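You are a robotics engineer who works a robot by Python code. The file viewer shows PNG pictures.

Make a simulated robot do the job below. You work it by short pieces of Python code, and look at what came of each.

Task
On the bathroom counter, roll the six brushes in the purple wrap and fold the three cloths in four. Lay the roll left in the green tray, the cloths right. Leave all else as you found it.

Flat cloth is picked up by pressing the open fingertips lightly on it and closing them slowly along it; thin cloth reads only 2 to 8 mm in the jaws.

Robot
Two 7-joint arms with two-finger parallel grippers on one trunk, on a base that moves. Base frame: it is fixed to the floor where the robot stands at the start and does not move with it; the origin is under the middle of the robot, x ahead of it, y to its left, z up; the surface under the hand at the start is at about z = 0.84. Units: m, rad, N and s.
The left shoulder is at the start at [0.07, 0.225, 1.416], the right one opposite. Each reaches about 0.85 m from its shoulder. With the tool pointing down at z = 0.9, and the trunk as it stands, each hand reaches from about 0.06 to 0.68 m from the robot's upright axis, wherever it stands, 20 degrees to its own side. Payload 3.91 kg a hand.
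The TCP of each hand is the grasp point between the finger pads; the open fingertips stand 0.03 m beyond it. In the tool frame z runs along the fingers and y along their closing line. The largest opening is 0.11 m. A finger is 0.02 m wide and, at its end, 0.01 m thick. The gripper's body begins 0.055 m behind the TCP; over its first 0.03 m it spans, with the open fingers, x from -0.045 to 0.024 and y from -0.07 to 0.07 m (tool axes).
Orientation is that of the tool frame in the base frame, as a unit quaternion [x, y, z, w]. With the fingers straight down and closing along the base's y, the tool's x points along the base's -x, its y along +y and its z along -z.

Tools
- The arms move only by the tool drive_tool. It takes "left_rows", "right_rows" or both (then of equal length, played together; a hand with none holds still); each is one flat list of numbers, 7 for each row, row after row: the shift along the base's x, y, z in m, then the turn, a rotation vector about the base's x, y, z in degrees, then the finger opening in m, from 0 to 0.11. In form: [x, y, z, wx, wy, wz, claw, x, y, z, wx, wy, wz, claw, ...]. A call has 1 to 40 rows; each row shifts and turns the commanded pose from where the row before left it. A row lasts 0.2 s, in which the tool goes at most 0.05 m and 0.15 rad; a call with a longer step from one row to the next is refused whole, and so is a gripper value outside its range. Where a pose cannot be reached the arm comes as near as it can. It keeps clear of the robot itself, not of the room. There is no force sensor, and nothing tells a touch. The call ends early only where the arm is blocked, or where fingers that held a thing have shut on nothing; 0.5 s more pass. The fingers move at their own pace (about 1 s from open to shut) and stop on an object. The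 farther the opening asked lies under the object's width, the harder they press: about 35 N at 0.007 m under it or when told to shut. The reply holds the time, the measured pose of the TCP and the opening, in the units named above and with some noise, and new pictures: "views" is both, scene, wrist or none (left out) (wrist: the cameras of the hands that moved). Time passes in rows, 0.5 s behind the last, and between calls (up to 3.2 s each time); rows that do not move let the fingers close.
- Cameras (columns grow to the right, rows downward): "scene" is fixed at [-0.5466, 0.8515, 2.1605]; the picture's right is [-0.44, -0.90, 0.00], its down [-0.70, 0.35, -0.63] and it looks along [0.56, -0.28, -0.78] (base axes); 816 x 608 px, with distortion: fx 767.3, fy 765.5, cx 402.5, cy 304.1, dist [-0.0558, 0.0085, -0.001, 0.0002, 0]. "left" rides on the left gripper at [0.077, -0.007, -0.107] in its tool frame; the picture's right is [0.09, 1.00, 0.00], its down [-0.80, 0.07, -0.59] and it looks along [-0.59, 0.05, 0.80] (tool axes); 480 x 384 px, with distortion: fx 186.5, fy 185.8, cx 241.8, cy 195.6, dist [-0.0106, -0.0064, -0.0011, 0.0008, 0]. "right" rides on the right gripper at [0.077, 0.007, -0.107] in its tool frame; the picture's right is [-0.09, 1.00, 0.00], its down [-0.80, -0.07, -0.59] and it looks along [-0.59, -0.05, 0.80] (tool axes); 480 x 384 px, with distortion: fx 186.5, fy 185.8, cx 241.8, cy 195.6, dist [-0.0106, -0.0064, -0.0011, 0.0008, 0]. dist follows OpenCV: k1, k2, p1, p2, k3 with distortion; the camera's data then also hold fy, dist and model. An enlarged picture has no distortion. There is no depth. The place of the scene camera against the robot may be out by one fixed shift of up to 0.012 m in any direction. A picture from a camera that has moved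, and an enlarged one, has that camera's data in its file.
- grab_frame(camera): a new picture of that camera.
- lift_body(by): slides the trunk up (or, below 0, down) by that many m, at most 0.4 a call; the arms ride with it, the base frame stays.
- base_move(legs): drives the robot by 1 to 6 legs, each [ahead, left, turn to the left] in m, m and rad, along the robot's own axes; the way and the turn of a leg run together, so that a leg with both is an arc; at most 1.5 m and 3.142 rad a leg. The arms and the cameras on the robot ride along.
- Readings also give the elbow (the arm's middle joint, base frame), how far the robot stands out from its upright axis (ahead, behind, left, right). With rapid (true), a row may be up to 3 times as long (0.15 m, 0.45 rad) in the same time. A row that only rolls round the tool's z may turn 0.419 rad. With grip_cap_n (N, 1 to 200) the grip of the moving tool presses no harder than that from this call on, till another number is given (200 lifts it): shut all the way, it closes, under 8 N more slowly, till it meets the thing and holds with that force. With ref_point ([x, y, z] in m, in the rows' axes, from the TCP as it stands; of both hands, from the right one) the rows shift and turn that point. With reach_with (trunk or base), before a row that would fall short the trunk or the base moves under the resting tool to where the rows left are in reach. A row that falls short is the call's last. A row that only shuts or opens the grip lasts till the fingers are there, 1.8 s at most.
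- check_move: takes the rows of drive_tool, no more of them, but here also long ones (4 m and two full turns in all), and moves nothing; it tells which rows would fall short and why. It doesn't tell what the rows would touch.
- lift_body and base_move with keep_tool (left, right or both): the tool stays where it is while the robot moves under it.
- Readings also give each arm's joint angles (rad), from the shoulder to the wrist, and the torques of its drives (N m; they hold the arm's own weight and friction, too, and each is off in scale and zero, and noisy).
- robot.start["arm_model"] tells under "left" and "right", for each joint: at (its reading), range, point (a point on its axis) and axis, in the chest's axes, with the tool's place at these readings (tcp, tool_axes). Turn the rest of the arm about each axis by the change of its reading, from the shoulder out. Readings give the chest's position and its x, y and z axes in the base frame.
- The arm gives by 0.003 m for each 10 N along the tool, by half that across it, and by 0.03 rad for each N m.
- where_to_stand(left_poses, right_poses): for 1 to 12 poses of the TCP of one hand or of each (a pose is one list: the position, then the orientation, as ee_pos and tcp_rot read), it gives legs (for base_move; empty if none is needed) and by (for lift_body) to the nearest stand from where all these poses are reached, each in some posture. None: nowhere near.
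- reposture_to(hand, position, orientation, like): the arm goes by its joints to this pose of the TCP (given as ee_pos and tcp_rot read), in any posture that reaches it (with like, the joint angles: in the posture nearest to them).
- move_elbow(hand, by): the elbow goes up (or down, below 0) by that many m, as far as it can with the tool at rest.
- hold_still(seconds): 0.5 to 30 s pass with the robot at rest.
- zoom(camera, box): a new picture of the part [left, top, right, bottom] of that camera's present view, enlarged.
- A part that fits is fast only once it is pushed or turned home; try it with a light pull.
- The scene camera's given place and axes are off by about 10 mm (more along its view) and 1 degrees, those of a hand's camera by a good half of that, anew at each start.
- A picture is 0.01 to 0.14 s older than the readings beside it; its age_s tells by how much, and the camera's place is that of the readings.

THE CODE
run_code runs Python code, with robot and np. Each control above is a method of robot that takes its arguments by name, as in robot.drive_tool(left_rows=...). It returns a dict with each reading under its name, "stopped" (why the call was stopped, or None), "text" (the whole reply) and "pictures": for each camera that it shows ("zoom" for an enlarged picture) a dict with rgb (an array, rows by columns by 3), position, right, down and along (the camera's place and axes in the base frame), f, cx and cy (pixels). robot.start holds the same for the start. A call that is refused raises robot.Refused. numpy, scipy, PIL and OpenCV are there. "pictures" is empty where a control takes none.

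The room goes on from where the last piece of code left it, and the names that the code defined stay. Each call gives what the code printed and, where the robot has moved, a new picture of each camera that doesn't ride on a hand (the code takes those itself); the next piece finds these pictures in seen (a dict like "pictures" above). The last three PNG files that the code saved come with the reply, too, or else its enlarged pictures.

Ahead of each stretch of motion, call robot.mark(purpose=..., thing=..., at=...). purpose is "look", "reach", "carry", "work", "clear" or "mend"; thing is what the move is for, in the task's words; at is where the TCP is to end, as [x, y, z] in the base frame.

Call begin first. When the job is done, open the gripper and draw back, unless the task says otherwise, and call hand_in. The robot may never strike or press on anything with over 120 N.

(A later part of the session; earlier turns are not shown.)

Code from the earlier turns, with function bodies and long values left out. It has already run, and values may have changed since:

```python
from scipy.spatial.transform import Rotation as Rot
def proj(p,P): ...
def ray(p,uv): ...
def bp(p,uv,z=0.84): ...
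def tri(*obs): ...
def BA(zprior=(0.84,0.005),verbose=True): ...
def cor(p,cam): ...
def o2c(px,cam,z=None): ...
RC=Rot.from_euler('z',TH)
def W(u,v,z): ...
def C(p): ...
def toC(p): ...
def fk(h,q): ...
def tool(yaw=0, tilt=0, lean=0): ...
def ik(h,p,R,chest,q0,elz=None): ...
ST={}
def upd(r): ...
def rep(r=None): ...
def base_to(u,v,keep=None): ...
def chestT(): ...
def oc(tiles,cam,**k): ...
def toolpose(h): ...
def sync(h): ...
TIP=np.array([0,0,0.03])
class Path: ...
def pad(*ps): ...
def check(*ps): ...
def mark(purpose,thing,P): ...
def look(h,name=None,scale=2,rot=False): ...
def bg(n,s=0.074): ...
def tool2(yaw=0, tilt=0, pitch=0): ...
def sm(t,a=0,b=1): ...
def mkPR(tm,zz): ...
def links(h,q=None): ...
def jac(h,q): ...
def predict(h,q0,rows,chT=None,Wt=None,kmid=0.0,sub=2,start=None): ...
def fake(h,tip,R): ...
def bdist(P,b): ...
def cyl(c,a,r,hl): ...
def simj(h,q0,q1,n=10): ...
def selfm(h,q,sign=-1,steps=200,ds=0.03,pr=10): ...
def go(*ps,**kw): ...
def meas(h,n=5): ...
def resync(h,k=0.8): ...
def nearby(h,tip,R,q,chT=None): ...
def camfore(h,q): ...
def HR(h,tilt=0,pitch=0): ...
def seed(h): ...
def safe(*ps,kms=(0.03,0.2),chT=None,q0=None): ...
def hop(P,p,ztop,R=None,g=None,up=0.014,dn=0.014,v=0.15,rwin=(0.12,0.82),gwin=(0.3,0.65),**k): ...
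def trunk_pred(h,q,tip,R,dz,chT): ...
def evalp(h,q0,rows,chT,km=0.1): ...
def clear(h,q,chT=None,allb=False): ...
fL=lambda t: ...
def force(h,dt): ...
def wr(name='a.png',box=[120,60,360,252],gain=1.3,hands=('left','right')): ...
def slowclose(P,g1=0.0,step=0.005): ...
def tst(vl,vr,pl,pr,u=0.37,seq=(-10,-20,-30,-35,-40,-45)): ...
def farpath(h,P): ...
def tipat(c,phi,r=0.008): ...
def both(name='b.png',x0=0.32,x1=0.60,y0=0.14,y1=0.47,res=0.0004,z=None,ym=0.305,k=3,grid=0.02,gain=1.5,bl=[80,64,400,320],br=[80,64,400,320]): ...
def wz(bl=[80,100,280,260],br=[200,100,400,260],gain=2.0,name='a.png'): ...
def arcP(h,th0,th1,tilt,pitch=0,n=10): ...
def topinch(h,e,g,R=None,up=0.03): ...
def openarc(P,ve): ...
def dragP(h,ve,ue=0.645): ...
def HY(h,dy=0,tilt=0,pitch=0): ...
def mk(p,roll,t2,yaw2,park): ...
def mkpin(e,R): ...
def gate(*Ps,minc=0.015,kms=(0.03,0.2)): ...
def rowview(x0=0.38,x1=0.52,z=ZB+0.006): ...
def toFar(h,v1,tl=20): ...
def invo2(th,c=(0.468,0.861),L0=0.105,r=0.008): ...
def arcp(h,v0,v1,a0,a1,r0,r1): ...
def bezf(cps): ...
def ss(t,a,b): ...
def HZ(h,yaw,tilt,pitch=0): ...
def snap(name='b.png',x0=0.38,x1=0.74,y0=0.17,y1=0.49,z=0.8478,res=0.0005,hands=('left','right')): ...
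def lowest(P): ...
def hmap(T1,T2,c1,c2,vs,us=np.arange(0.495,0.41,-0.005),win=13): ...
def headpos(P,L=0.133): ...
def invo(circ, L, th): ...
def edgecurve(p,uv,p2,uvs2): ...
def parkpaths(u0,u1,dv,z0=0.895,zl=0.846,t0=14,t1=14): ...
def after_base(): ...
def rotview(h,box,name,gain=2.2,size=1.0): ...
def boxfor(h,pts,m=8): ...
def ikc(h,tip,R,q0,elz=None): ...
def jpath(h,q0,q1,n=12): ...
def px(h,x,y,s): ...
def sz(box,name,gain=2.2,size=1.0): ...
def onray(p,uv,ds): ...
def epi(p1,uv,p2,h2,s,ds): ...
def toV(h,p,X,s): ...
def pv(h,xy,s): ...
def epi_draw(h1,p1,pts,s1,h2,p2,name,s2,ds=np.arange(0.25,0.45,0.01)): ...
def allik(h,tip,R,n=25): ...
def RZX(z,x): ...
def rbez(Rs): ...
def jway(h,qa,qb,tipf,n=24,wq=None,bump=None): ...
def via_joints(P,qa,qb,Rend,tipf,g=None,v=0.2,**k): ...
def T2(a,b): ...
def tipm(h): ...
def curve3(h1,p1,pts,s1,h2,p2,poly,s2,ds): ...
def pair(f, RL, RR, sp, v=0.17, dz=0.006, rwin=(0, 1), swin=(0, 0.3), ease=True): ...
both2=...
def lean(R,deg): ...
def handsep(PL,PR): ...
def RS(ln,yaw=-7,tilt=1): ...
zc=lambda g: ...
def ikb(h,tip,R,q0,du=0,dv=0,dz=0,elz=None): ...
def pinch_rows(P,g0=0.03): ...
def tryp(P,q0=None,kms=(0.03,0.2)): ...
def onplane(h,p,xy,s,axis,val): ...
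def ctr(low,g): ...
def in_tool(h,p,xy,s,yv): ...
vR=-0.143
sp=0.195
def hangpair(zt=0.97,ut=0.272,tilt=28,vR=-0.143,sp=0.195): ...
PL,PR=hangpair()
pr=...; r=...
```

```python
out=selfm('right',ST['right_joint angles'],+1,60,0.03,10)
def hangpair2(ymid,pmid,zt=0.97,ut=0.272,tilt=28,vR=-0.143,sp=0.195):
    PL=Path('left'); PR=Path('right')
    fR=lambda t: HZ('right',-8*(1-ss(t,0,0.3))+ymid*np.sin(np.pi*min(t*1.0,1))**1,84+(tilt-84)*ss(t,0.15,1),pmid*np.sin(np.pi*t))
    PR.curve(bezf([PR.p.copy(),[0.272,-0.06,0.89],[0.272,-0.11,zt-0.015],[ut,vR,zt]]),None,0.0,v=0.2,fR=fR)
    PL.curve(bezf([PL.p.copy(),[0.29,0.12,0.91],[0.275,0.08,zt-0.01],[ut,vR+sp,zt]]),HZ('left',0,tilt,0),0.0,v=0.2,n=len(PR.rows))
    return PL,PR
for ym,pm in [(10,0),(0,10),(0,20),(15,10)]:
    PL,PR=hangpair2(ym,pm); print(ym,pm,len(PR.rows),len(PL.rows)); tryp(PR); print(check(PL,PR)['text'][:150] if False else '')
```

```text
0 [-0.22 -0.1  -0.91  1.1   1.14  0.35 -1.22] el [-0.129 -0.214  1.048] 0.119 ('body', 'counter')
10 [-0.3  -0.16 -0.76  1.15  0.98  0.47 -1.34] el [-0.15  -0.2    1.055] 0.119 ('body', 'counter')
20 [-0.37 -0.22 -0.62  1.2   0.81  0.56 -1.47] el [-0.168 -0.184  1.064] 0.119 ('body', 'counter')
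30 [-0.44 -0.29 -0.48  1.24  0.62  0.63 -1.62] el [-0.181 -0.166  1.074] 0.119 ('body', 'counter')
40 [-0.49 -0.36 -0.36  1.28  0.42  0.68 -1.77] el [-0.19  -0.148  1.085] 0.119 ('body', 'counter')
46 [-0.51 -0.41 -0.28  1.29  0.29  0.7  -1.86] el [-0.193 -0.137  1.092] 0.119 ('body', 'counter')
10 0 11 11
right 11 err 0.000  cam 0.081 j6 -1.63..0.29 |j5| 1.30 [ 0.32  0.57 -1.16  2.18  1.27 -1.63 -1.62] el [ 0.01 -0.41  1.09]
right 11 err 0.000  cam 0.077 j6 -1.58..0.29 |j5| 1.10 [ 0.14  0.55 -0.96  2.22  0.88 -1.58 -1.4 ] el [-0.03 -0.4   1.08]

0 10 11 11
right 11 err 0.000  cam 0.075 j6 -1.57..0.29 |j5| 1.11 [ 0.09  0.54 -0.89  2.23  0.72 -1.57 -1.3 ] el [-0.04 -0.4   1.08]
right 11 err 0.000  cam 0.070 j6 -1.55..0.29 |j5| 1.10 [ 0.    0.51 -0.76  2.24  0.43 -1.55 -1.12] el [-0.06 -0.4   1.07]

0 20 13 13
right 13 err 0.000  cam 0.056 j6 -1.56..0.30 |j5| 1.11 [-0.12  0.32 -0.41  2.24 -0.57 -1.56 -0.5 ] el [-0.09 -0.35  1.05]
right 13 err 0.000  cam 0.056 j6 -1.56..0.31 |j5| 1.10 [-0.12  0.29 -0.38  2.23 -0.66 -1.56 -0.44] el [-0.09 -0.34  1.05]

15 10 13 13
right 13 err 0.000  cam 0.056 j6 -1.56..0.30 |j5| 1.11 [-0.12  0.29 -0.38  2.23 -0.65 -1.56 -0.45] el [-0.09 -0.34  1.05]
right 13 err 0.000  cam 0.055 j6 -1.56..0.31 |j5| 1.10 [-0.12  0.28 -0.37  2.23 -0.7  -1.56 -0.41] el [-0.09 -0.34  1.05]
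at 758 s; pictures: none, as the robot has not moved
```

```python
PL,PR=hangpair2(0,13)
print(len(PL.rows),len(PR.rows),handsep(PL,PR)); print([round(float(np.linalg.norm(a[0]-b[0])),3) for a,b in zip(PL.rows,PR.rows)])
if gate(PL,PR,minc=0.018):
    mark('work','white cloth',PR); r=go(PL,PR)
    b=boxfor('scene',[(0.25,-0.17,0.72),(0.25,0.1,0.72),(0.45,0.1,0.84),(0.3,-0.17,1.0)],m=4); print(b)
    ps=sz(b,'/tmp/w_s.png',gain=1.4)
    pr,im=rotview('right',[60,40,420,328],'/tmp/w_r.png',gain=1.2,size=2)
    pl,im=rotview('left',[60,40,420,328],'/tmp/w_l.png',gain=1.2,size=2)
```

```text
11 11 [0.079 0.098 0.112 0.118 0.12  0.12  0.12  0.115 0.109 0.101 0.095]
[0.181, 0.183, 0.186, 0.19, 0.19, 0.19, 0.188, 0.186, 0.187, 0.192, 0.195]
left 11 err 0.000  cam 0.064 j6 -1.57..-0.97 |j5| 0.36 end [ 0.03  0.49 -0.77  2.23  0.24 -1.57 -0.92]
left 11 err 0.000  cam 0.058 j6 -1.57..-0.98 |j5| 0.35 end [-0.03  0.43 -0.63  2.23 -0.12 -1.57 -0.7 ]
right 11 err 0.000  cam 0.068 j6 -1.55..0.29 |j5| 1.11 end [-0.02  0.5  -0.72  2.25  0.33 -1.55 -1.06]
right 11 err 0.000  cam 0.065 j6 -1.54..0.30 |j5| 1.10 end [-0.06  0.47 -0.64  2.25  0.11 -1.54 -0.92]
11 rows: every row is in reach
["left joints allow a turn about the tool's z of: [2.967, -4.538]", "right joints allow a turn about the tool's z of: [4.712, -2.967]"]
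left tip [0.2723 0.0512 0.9696] err mm [ 0.2 -0.8 -0.4] deg [ 0.  -0.1  0.1] g 0.0022 el [-0.04  0.33  1.08] q [ 0.09  0.54 -0.87  2.23  0.39 -1.58 -0.97]
right tip [ 0.2721 -0.1437  0.9702] err mm [ 0.  -0.8  0.1] deg [ 0.2 -0.2  0. ] g 0.0022 el [-0.07 -0.39  1.07] q [-0.04  0.52 -0.72  2.26  0.35 -1.54 -1.07]
rows 11 chest z 1.3401 clock 760.9 wall 14s 21:04
left clear 0.218 ('body', 'shelf')
right clear 0.223 ('body', 'counter')
[457, 206, 669, 364]
at 762 s; pictures: scene, w_s.png, w_r.png, w_l.png
```

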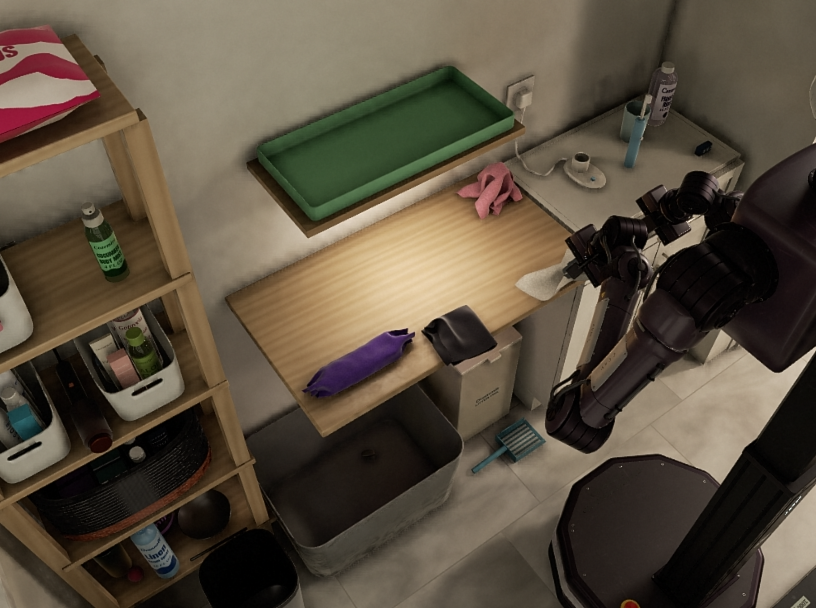

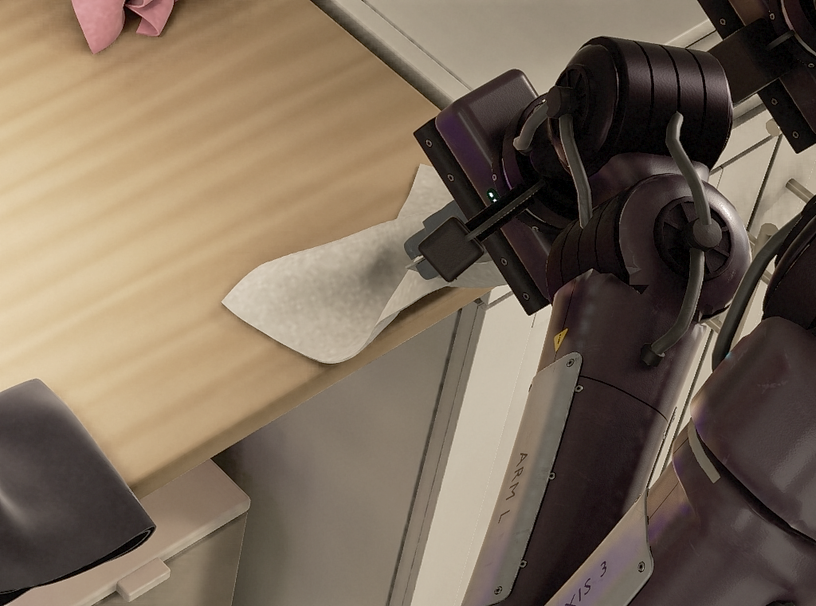

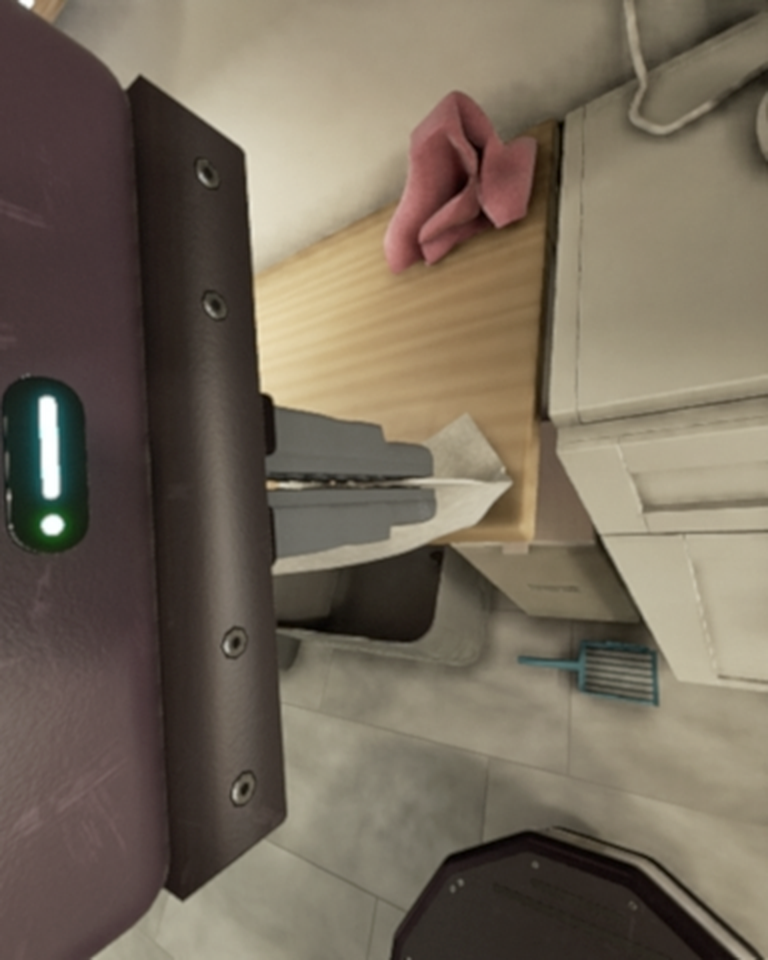

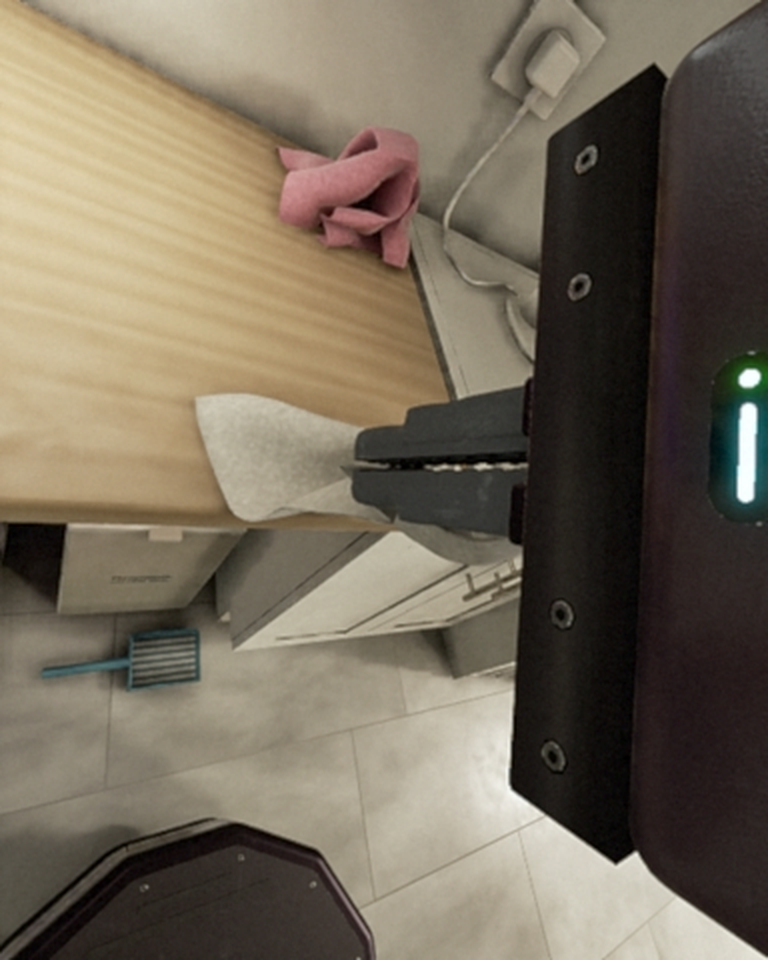

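```python
PL=Path('left'); PR=Path('right'); vR=-0.148; sp=0.206
PL.curve(bezf([PL.p.copy(),[0.255,vR+sp,1.0],[0.245,vR+sp,1.05]]),HZ('left',0,20,0),0.0,v=0.12,n=7)
PR.curve(bezf([PR.p.copy(),[0.255,vR,1.0],[0.245,vR,1.05]]),HZ('right',0,20,0),0.0,v=0.12,n=7)
if gate(PL,PR,minc=0.018):
    mark('work','white cloth',PR); r=go(PL,PR)
    b=boxfor('scene',[(0.25,-0.17,0.78),(0.25,0.1,0.78),(0.4,0.1,0.84),(0.3,-0.17,1.05)],m=4); print(b)
    ps=sz(b,'/tmp/w_s.png',gain=1.4)
    pr,im=rotview('right',[120,40,360,232],'/tmp/w_r.png',gain=1.2,size=2)
    pl,im=rotview('left',[120,40,360,232],'/tmp/w_l.png',gain=1.2,size=2)
```

```text
left 7 err 0.000  cam 0.046 j6 -1.97..-1.60 |j5| 0.38 end [ 0.    0.22 -0.53  2.38  0.01 -1.97 -1.  ]
left 7 err 0.000  cam 0.050 j6 -1.97..-1.60 |j5| 0.34 end [ 0.07  0.32 -0.63  2.38  0.21 -1.97 -1.07]
right 7 err 0.000  cam 0.054 j6 -1.97..-1.58 |j5| 0.34 end [ 0.07  0.36 -0.62  2.39  0.3  -1.97 -1.16]
right 7 err 0.000  cam 0.053 j6 -1.96..-1.58 |j5| 0.30 end [ 0.03  0.31 -0.57  2.39  0.2  -1.96 -1.12]
7 rows: every row is in reach
["left joints allow a turn about the tool's z of: [2.094, -0.175]", "right joints allow a turn about the tool's z of: [0.349, -1.92]"]
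left tip [0.2451 0.0581 1.0498] err mm [ 0.  -0.  -0.2] deg [ 0.2 -0.1 -0.2] g 0.0022 el [-0.01  0.3   1.06] q [ 0.16  0.41 -0.75  2.38  0.38 -1.98 -1.1 ]
right tip [ 0.2456 -0.1486  1.0508] err mm [ 0.6 -0.6  0.8] deg [ 0.  -0.1  0.1] g 0.0022 el [-0.04 -0.36  1.06] q [ 0.06  0.38 -0.62  2.41  0.32 -1.97 -1.17]
rows 7 chest z 1.3401 clock 767.0 wall 8s 21:05
left clear 0.220 ('body', 'shelf')
right clear 0.241 ('body', 'shelf')
[466, 189, 680, 348]
at 768 s; pictures: scene, w_s.png, w_r.png, w_l.png
```

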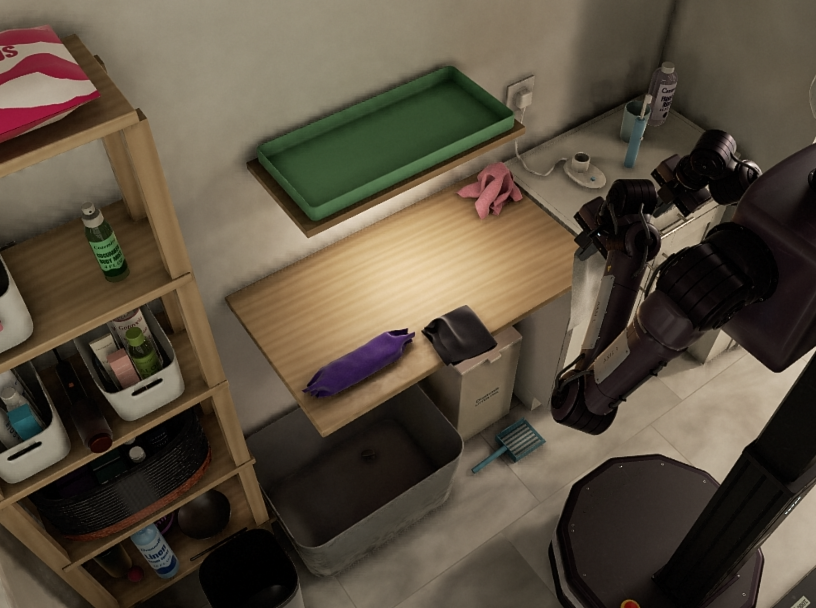

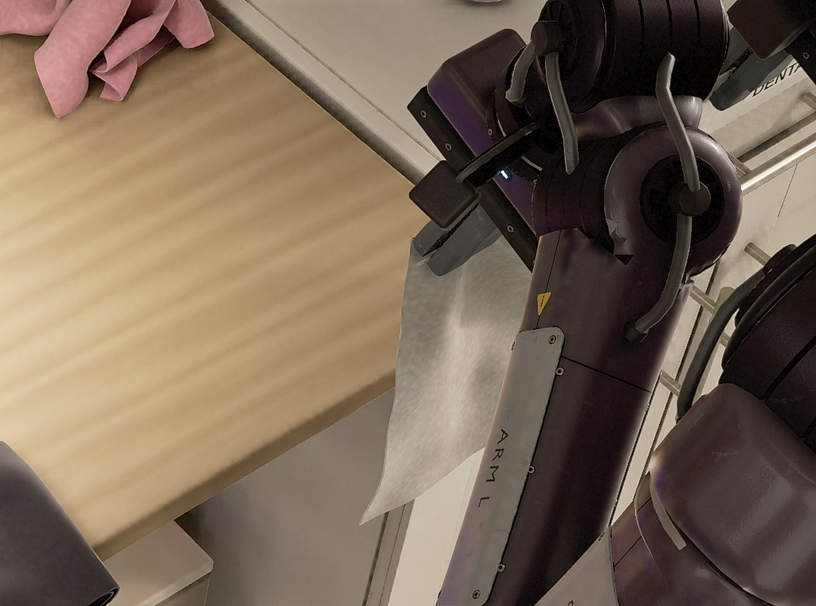

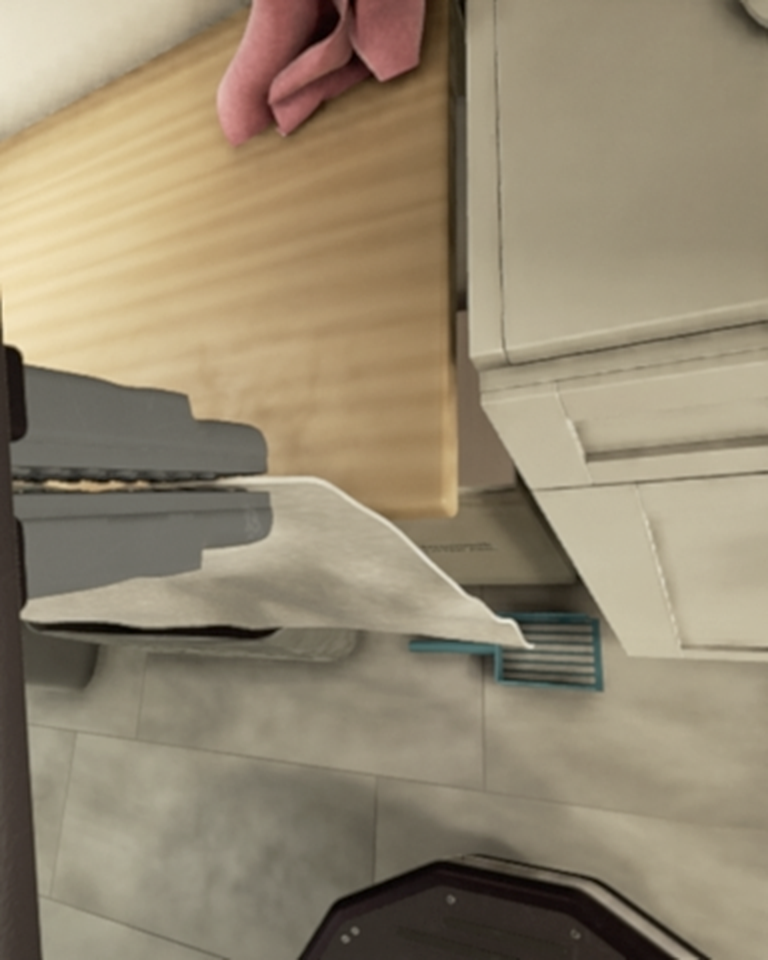

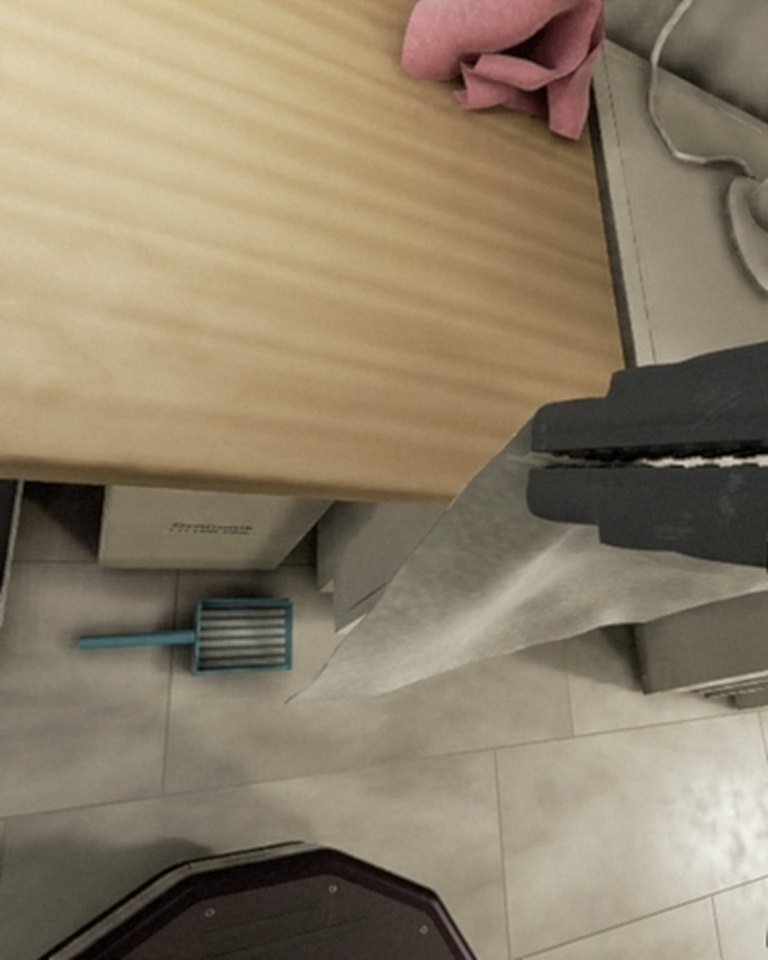

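```python
print(T2(('scene',ps,(360,525),1),('left',pl,(287,703),2)))
for xy in [(533,648),(470,597),(390,520),(320,480)]: print(xy,[np.round(onplane('right',pr,xy,2,0,u),3) for u in (0.24,0.25,0.26)],np.round(onplane('right',pr,xy,2,2,0.83),3))
pz,im=rotview('left',[215,165,295,229],'/tmp/w_l.png',gain=1.6,size=1.5)
```

```text
(array([0.22196762, 0.08099726, 0.85733945]), np.float64(17.7))
(533, 648) [array([ 0.24 , -0.181,  0.895]), array([ 0.25 , -0.171,  0.836]), array([ 0.26 , -0.161,  0.777])] [ 0.251 -0.17   0.83 ]
(470, 597) [array([ 0.24 , -0.179,  0.972]), array([ 0.25 , -0.168,  0.929]), array([ 0.26 , -0.158,  0.886])] [ 0.273 -0.145  0.83 ]
(390, 520) [array([ 0.24, -0.18,  1.04]), array([ 0.25 , -0.17 ,  1.011]), array([ 0.26 , -0.16 ,  0.982])] [ 0.312 -0.107  0.83 ]
(320, 480) [array([ 0.24 , -0.175,  1.064]), array([ 0.25 , -0.164,  1.04 ]), array([ 0.26 , -0.154,  1.016])] [ 0.338 -0.069  0.83 ]
at 771 s; pictures: w_l.png
```

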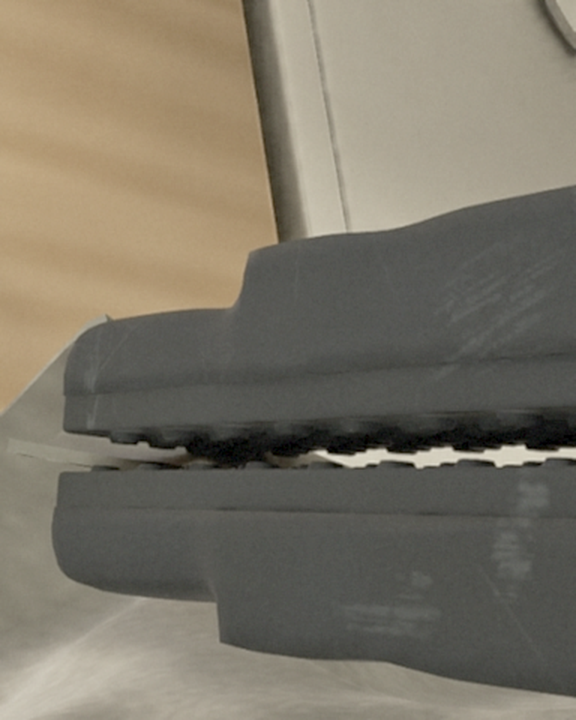

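```python
vR=-0.142; sp=0.206
PL=Path('left'); PR=Path('right')
def dragf(p0,v,ue=0.50): return bezf([p0,[0.27,v,0.95],[0.27,v,0.85],[0.33,v,0.858],[0.40,v,0.86],[ue,v,0.858]])
PR.curve(dragf(PR.p.copy(),vR),HZ('right',0,22,0),0.0,v=0.12)
PL.curve(dragf(PL.p.copy(),vR+sp),HZ('left',0,22,0),0.0,v=0.14,n=len(PR.rows))
print(len(PL.rows),len(PR.rows),[np.round(r_[0][[0,2]],3).tolist() for r_ in PR.rows]); print([round(float(np.linalg.norm(a[0]-b[0])),3) for a,b in zip(PL.rows,PR.rows)])
if gate(PL,PR,minc=0.018):
    mark('work','white cloth',PR); r=go(PL,PR)
    both2('/tmp/w_o.png',x0=0.26,x1=0.56,y0=-0.2,y1=0.12,gain=1.1)
    ps=sz([470,180,630,300],'/tmp/w_s.png',gain=1.2)
```

```text
18 18 [[0.247, 1.04], [0.252, 1.021], [0.256, 0.998], [0.261, 0.976], [0.267, 0.954], [0.273, 0.932], [0.283, 0.911], [0.296, 0.892], [0.313, 0.878], [0.334, 0.868], [0.356, 0.863], [0.379, 0.86], [0.401, 0.859], [0.424, 0.859], [0.447, 0.859], [0.47, 0.858], [0.49, 0.858], [0.5, 0.858]]
[0.206, 0.206, 0.206, 0.206, 0.206, 0.206, 0.206, 0.206, 0.206, 0.206, 0.206, 0.206, 0.206, 0.206, 0.206, 0.206, 0.206, 0.206]
left 18 err 0.000  cam 0.054 j6 -1.95..-1.21 |j5| 0.42 end [ 0.45 -0.04 -0.32  1.14  0.06 -1.21 -1.3 ]
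left 18 err 0.000 shel 0.057(j6,r18) cam 0.054 j6 -1.95..-1.18 |j5| 0.37 end [ 0.52  0.08 -0.43  1.12 -0.34 -1.18 -0.83]
right 18 err 0.000  cam 0.056 j6 -1.93..-1.21 |j5| 0.33 end [ 0.45 -0.03 -0.33  1.14  0.02 -1.21 -1.27]
right 18 err 0.000  cam 0.056 j6 -1.93..-1.18 |j5| 0.35 end [ 0.52  0.08 -0.43  1.11 -0.35 -1.18 -0.83]
18 rows: every row is in reach
["left joints allow a turn about the tool's z of: [4.189, -0.349]", "right joints allow a turn about the tool's z of: [0.524, -4.189]"]
left tip [0.5001 0.0633 0.8579] err mm [ 0.2 -0.6 -0.1] deg [-0.1  0.1 -0.2] g 0.0022 el [0.07 0.16 1.08] q [ 0.43 -0.08 -0.3   1.16  0.17 -1.22 -1.42]
right tip [ 0.5004 -0.1412  0.858 ] err mm [ 0.4  0.7 -0. ] deg [ 0.1  0.  -0. ] g 0.0022 el [ 0.07 -0.24  1.08] q [ 0.43 -0.06 -0.3   1.17  0.13 -1.22 -1.39]
rows 18 chest z 1.3396 clock 775.2 wall 19s 21:07
left clear 0.071 ('j6', 'shelf')
right clear 0.073 ('body', 'counter')
at 776 s; pictures: scene, w_o.png, w_s.png
```

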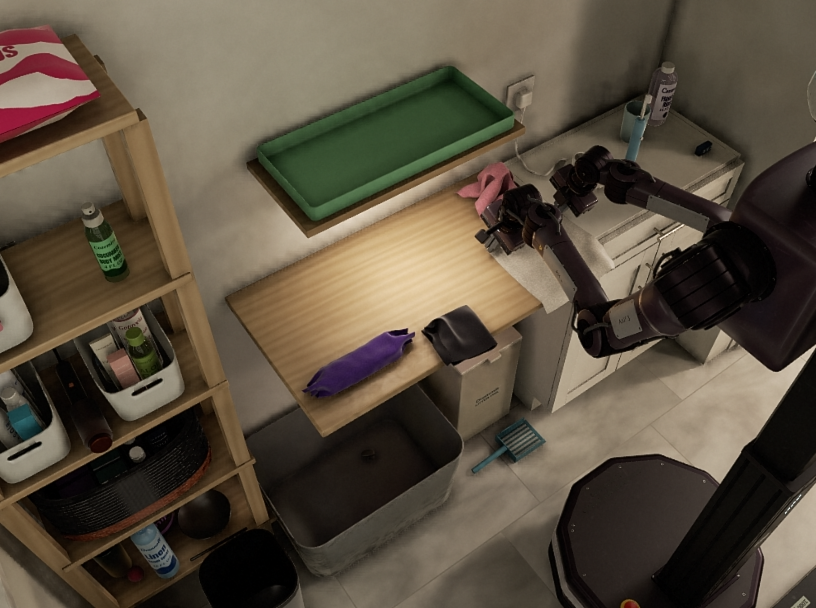

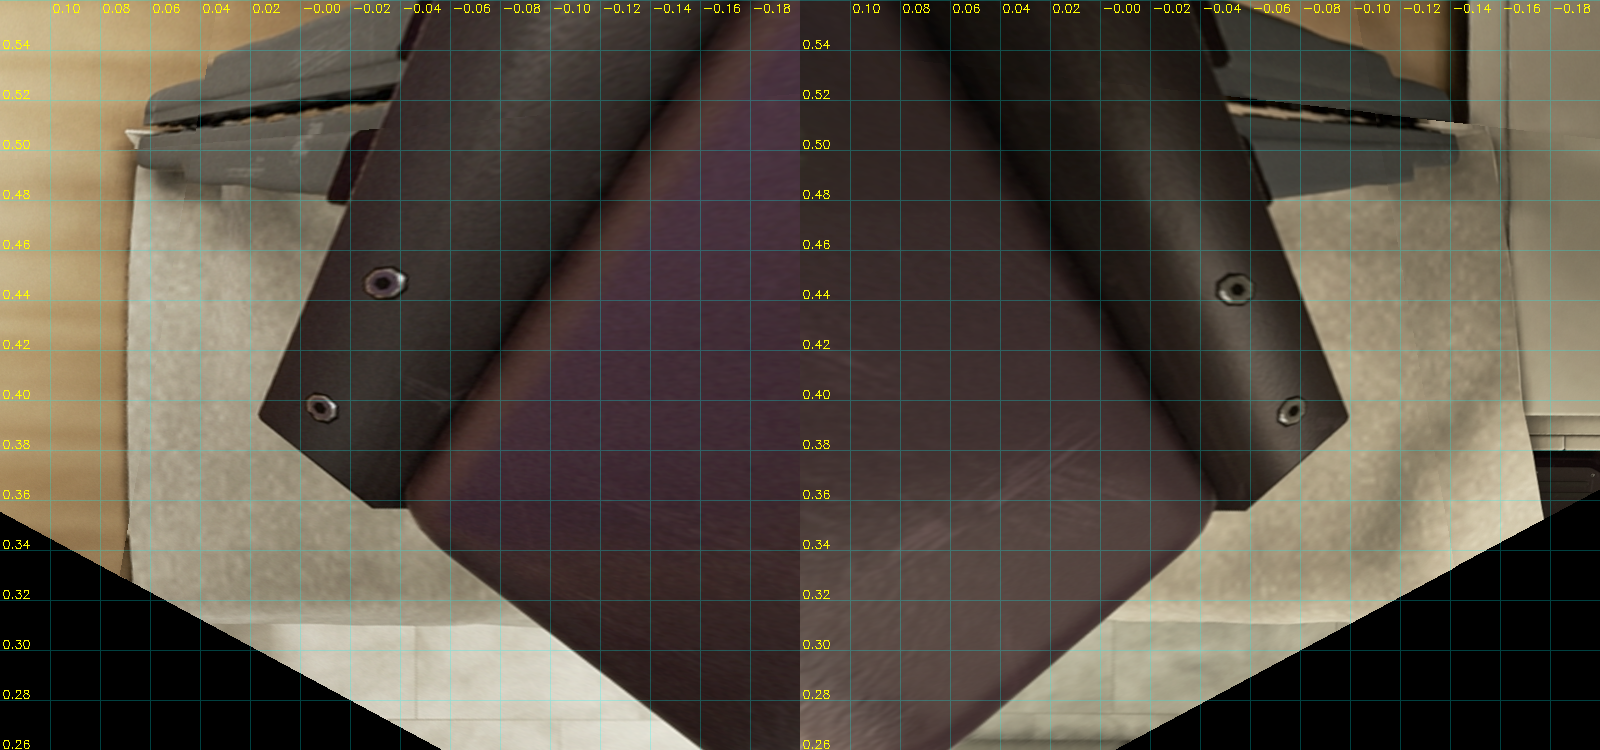

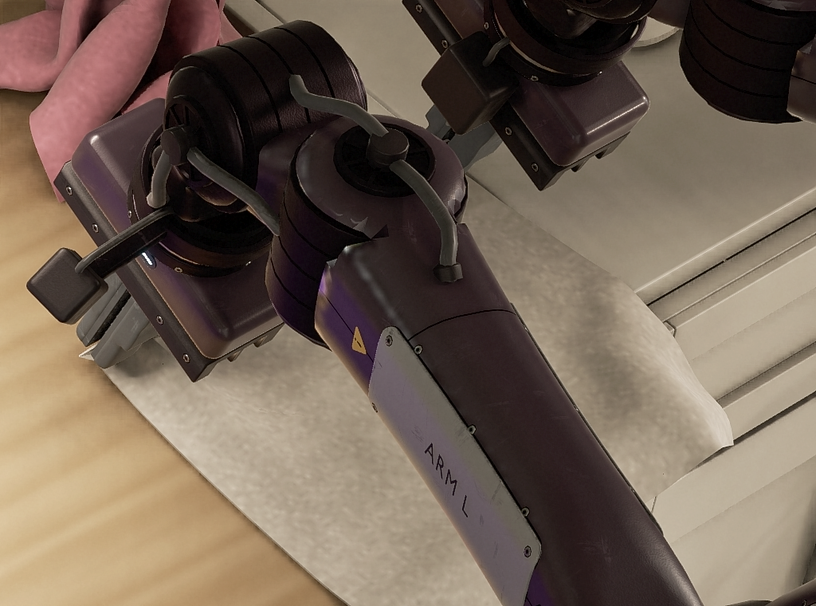

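```python
ps=sz([510,240,630,330],'/tmp/w_s.png',gain=1.2)
for u in (0.28,0.29,0.30,0.31):
    print(u,[np.round(proj(ps,W(u,0.069,z))) for z in (0.84,0.825,0.81)],[np.round(proj(ps,W(u,-0.17,z))) for z in (0.84,0.82,0.80)])
```

```text
0.28 [array([276., 489.]), array([270., 518.]), array([264., 546.])] [array([798., 173.]), array([786., 211.]), array([774., 250.])]
0.29 [array([255., 470.]), array([249., 498.]), array([243., 526.])] [array([777., 155.]), array([765., 194.]), array([753., 232.])]
0.3 [array([235., 451.]), array([229., 479.]), array([223., 507.])] [array([756., 138.]), array([744., 177.]), array([733., 215.])]
0.31 [array([214., 431.]), array([209., 460.]), array([203., 488.])] [array([735., 121.]), array([724., 160.]), array([712., 198.])]
at 776 s; pictures: w_s.png
```

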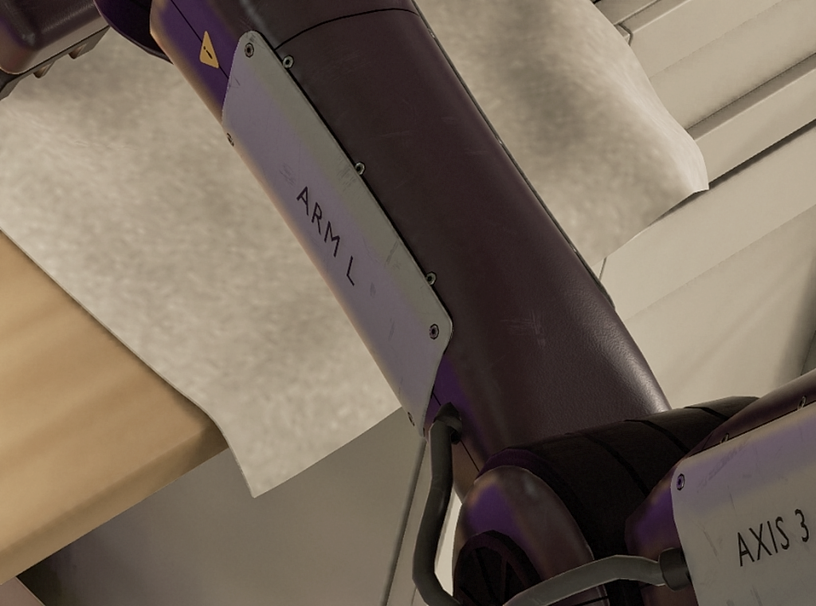

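```python
def foldback(uL,uR,dv,duL=0.008,duR=0.002,ztop=0.945,tilt=62):
    PL=Path('left'); PR=Path('right')
    PL.by([duL,0,0.002],n=2); PR.by([duR,0,0.002],n=2)
    while len(PR.rows)<len(PL.rows): PR.hold(1)
    while len(PL.rows)<len(PR.rows): PL.hold(1)
    n0=len(PL.rows)
    for P,ue in ((PL,uL),(PR,uR)):
        p0=P.p.copy(); v1=p0[1]+dv
        P.curve(bezf([p0,[p0[0]-0.01,p0[1]+dv*0.3,ztop],[ue+0.025,v1,ztop],[ue,v1,0.858]]),HZ(P.h,0,tilt,0),0.0,v=0.14,n=16,rwin=(0.1,0.95))
    return PL,PR
PL,PR=foldback(0.301,0.314,-0.011)
print(len(PL.rows),len(PR.rows),[np.round(r_[0][[0,2]],3).tolist() for r_ in PR.rows])
if gate(PL,PR,minc=0.018):
    mark('work','white cloth',PR); r=go(PL,PR)
    pr,im=rotview('right',[140,60,340,220],'/tmp/w_r.png',gain=1.2,size=2)
    pl,im=rotview('left',[140,60,340,220],'/tmp/w_l.png',gain=1.2,size=2)
    ps=sz([490,220,640,332],'/tmp/w_s.png',gain=1.2)
```

```text
18 18 [[0.501, 0.859], [0.502, 0.86], [0.501, 0.867], [0.497, 0.879], [0.488, 0.894], [0.474, 0.906], [0.459, 0.915], [0.442, 0.92], [0.425, 0.923], [0.408, 0.923], [0.39, 0.921], [0.374, 0.917], [0.358, 0.91], [0.343, 0.901], [0.331, 0.889], [0.321, 0.876], [0.316, 0.865], [0.314, 0.858]]
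left 18 err 0.000 shel 0.054(j6,r4) cam 0.081 j6 -1.28..-0.50 |j5| 1.03 end [-0.02  0.49 -1.19  1.73  1.03 -0.5  -1.18]
left 18 err 0.000 shel 0.046(j6,r4) cam 0.077 j6 -1.28..-0.69 |j5| 1.23 end [ 0.29  0.56 -1.59  1.7   1.2  -0.69 -1.  ]
right 18 err 0.000  cam 0.081 j6 -1.29..-0.47 |j5| 0.91 end [-0.08  0.52 -1.06  1.76  0.9  -0.47 -1.17]
right 18 err 0.000  cam 0.077 j6 -1.29..-0.63 |j5| 1.09 end [ 0.21  0.62 -1.44  1.73  1.07 -0.63 -0.98]
18 rows: every row is in reach
["left joints allow a turn about the tool's z of: [2.443, -3.142]", "right joints allow a turn about the tool's z of: [2.618, -2.618]"]
left tip [0.3011 0.0536 0.8579] err mm [ 0.2  0.6 -0.1] deg [ 0.1  0.1 -0.2] g 0.0022 el [-0.1   0.3   1.06] q [-0.15  0.42 -1.02  1.74  0.93 -0.42 -1.28]
right tip [ 0.3142 -0.1533  0.8579] err mm [ 0.1 -0.3 -0.2] deg [ 0.1 -0.2  0.1] g 0.0022 el [-0.13 -0.37  1.06] q [-0.24  0.42 -0.84  1.78  0.77 -0.37 -1.28]
rows 18 chest z 1.34 clock 779.7 wall 19s 21:08
left clear 0.108 ('body', 'counter')
right clear 0.098 ('body', 'counter')
at 780 s; pictures: scene, w_r.png, w_l.png, w_s.png
```

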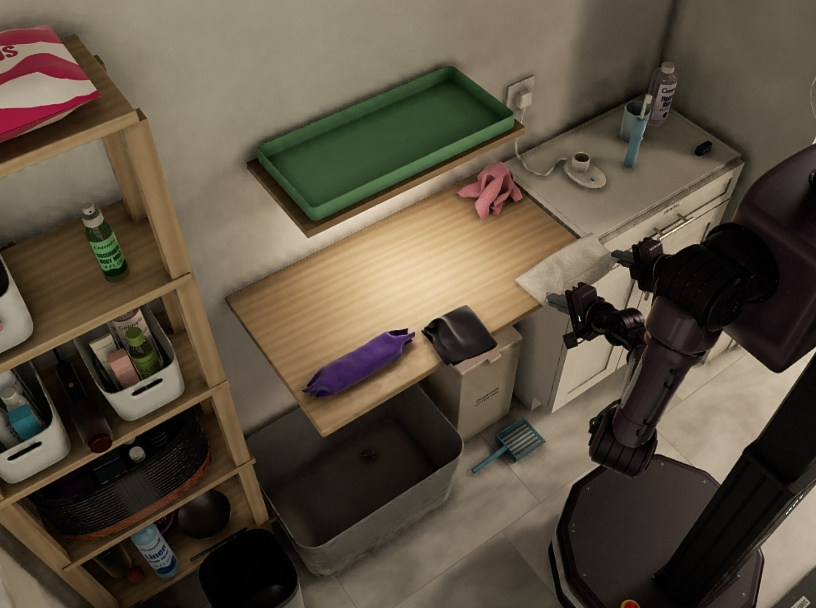

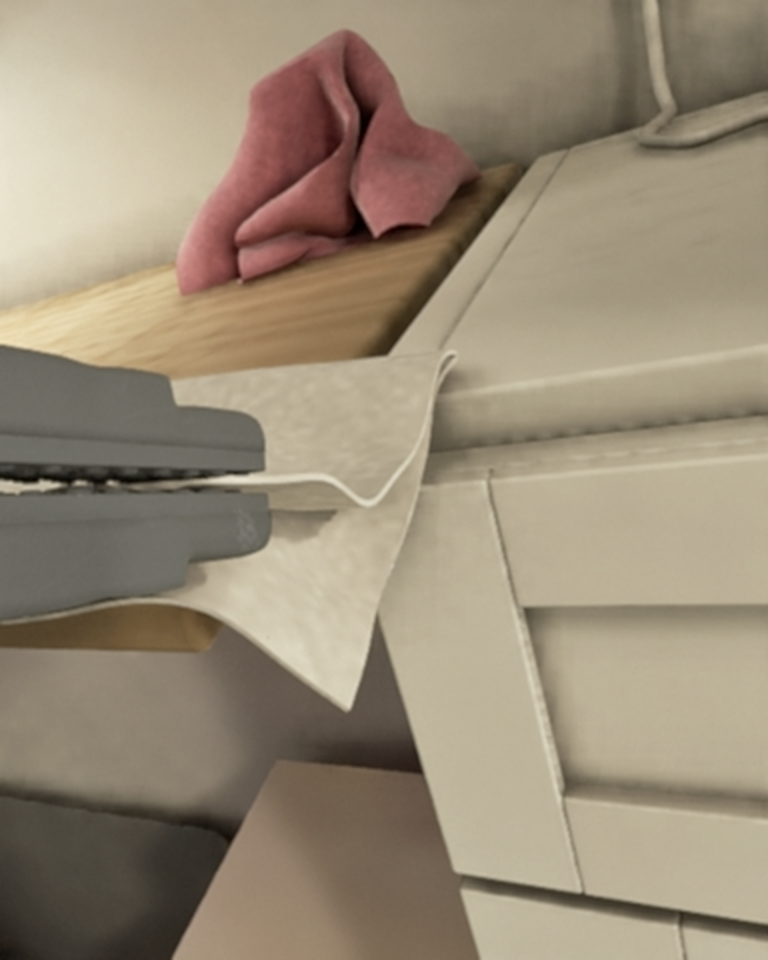

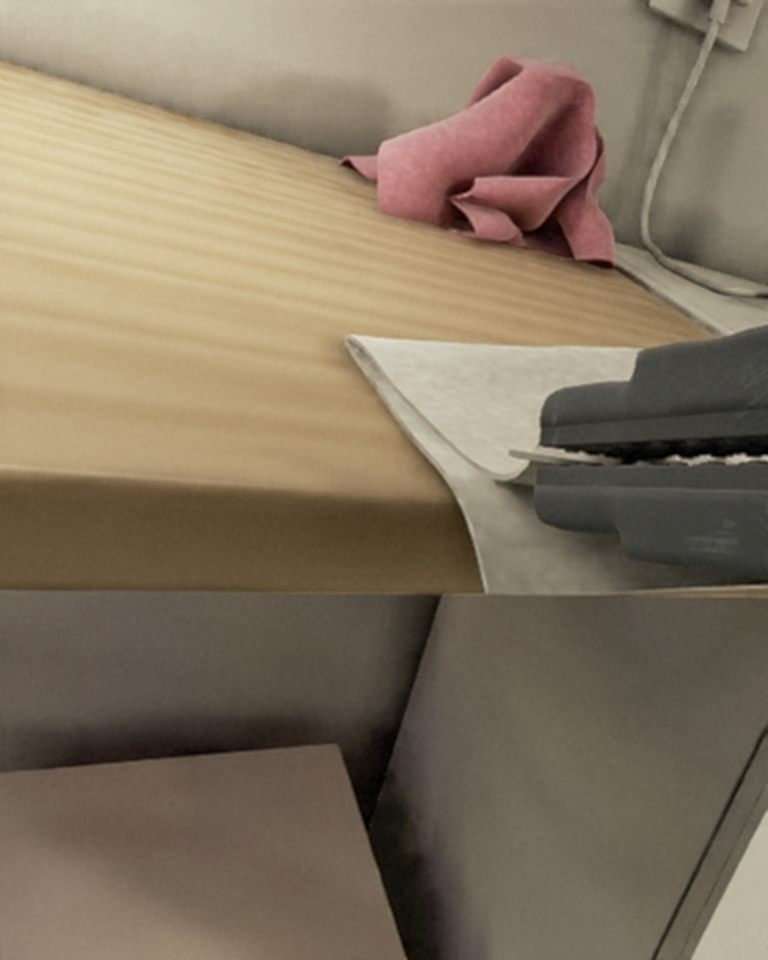

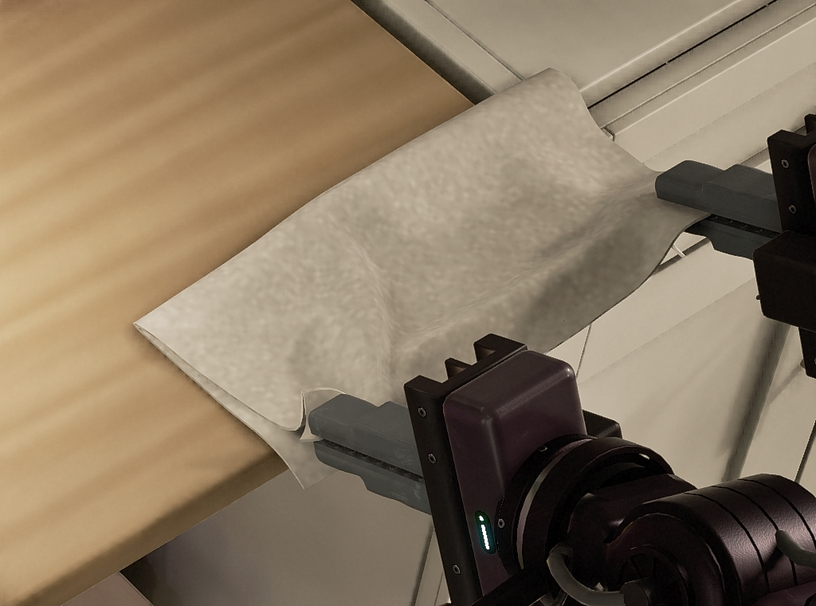

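```python
for n,xy,z in [('spineL',(135,325),0.843),('spineM',(310,203),0.845),('spineR',(553,68),0.843),('hemL',(304,489),0.828),('topHem',(590,325),0.835),('topHem2',(660,265),0.84)]:
    print(n,np.round(C(bp(ps,xy,z)),4))
print(T2(('scene',ps,(304,489),1),('left',pl,(486,596),2)))
print(T2(('scene',ps,(135,325),1),('left',pl,(346,339),2)))
print(T2(('scene',ps,(553,68),1),('right',pr,(455,352),2)))
print(T2(('scene',ps,(686,260),1),('right',pr,(349,711),2)))
print([np.round(onplane('right',pr,(349,711),2,2,z),3) for z in (0.80,0.81,0.82)])
```

```text
spineL [0.3969 0.073  0.843 ]
spineM [ 0.4052 -0.032   0.845 ]
spineR [ 0.4049 -0.1751  0.843 ]
hemL [0.2968 0.065  0.828 ]
topHem [ 0.2898 -0.0879  0.835 ]
topHem2 [ 0.2944 -0.1321  0.84  ]
(array([0.29404674, 0.06839756, 0.83326145]), np.float64(0.1))
(array([0.39820095, 0.07132293, 0.84096346]), np.float64(0.5))
(array([ 0.40341347, -0.17323871,  0.84620963]), np.float64(1.3))
(array([ 0.30668463, -0.16681932,  0.81285532]), np.float64(5.7))
[array([ 0.325, -0.159,  0.8  ]), array([ 0.313, -0.165,  0.81 ]), array([ 0.301, -0.171,  0.82 ])]
at 780 s; pictures: none, as the robot has not moved
```

```python
def rollR(R,deg): return R*Rot.from_euler('z',deg,degrees=True)
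PL=Path('left'); PR=Path('right'); pl0=PL.p.copy(); pr0=PR.p.copy()
PL.hold(1,0.012); PL.hold(2); PR.hold(1,0.012); PR.hold(2)
PR.curve(bezf([pr0,pr0+[-0.055,0,0.018],[0.235,-0.153,0.85],[0.262,-0.151,0.83]]),HZ('right',0,84,0),0.075,v=0.09,gwin=(0.35,0.9),rwin=(0.15,1))
n=len(PR.rows)-3
PL.curve(bezf([pl0,pl0+[-0.06,0,0.022],[0.235,0.10,0.92],[0.29,0.22,0.95]]),HZ('left',-15,55,0),0.03,v=0.23,n=n,gwin=(0.3,0.7),rwin=(0.2,1))
while len(PR.rows)<len(PL.rows): PR.hold(1)
print(len(PL.rows),len(PR.rows),handsep(PL,PR)); print([np.round(r_[0],3).tolist() for r_ in PL.rows])
if gate(PL,PR,minc=0.018):
    mark('clear','white cloth',PR); r=go(PL,PR,grip_cap_n=200)
    pr,im=rotview('right',[140,60,340,220],'/tmp/w_r.png',gain=1.2,size=2)
    ps=sz([490,220,640,332],'/tmp/w_s.png',gain=1.2)
```

```text
10 10 [0.107 0.107 0.107 0.11  0.128 0.172 0.212 0.256 0.295 0.313]
[[0.301, 0.053, 0.858], [0.301, 0.053, 0.858], [0.301, 0.053, 0.858], [0.284, 0.054, 0.865], [0.26, 0.069, 0.884], [0.252, 0.101, 0.906], [0.258, 0.137, 0.923], [0.27, 0.173, 0.937], [0.283, 0.204, 0.946], [0.29, 0.22, 0.95]]
left 10 err 0.000  cam 0.081 j6 -0.54..-0.41 |j5| 0.97 end [-0.27  1.44 -0.74  2.21  0.39 -0.43 -0.5 ]
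left 10 err 0.000  cam 0.081 j6 -0.54..-0.41 |j5| 0.96 end [-0.25  1.44 -0.76  2.21  0.39 -0.43 -0.5 ]
right 10 err 0.000  cam 0.081 j6 -0.38..0.28 |j5| 1.02 end [-0.28  0.29 -0.93  1.37  1.02  0.28 -1.11]
right 10 err 0.000  cam 0.081 j6 -0.40..0.26 |j5| 1.04 end [-0.27  0.3  -0.96  1.36  1.04  0.26 -1.09]
10 rows: every row is in reach
["left joints allow a turn about the tool's z of: [2.443, -4.363]", "right joints allow a turn about the tool's z of: [3.491, -2.094]"]
left tip [0.2903 0.2203 0.9508] err mm [0.3 0.3 0.9] deg [-0.1  0.2 -0. ] g 0.0299 el [-0.07  0.49  1.28] q [-0.28  1.44 -0.72  2.22  0.39 -0.45 -0.51]
right tip [ 0.2617 -0.1507  0.8305] err mm [-0.3  0.3  0.5] deg [-0.3 -0.1  0.2] g 0.075 el [-0.15 -0.33  1.06] q [-0.3   0.3  -0.91  1.38  1.    0.3  -1.11]
rows 10 chest z 1.34 clock 787.2 wall 25s 21:09
left clear 0.164 ('body', 'counter')
right clear 0.140 ('body', 'counter')
at 787 s; pictures: scene, w_r.png, w_s.png
```

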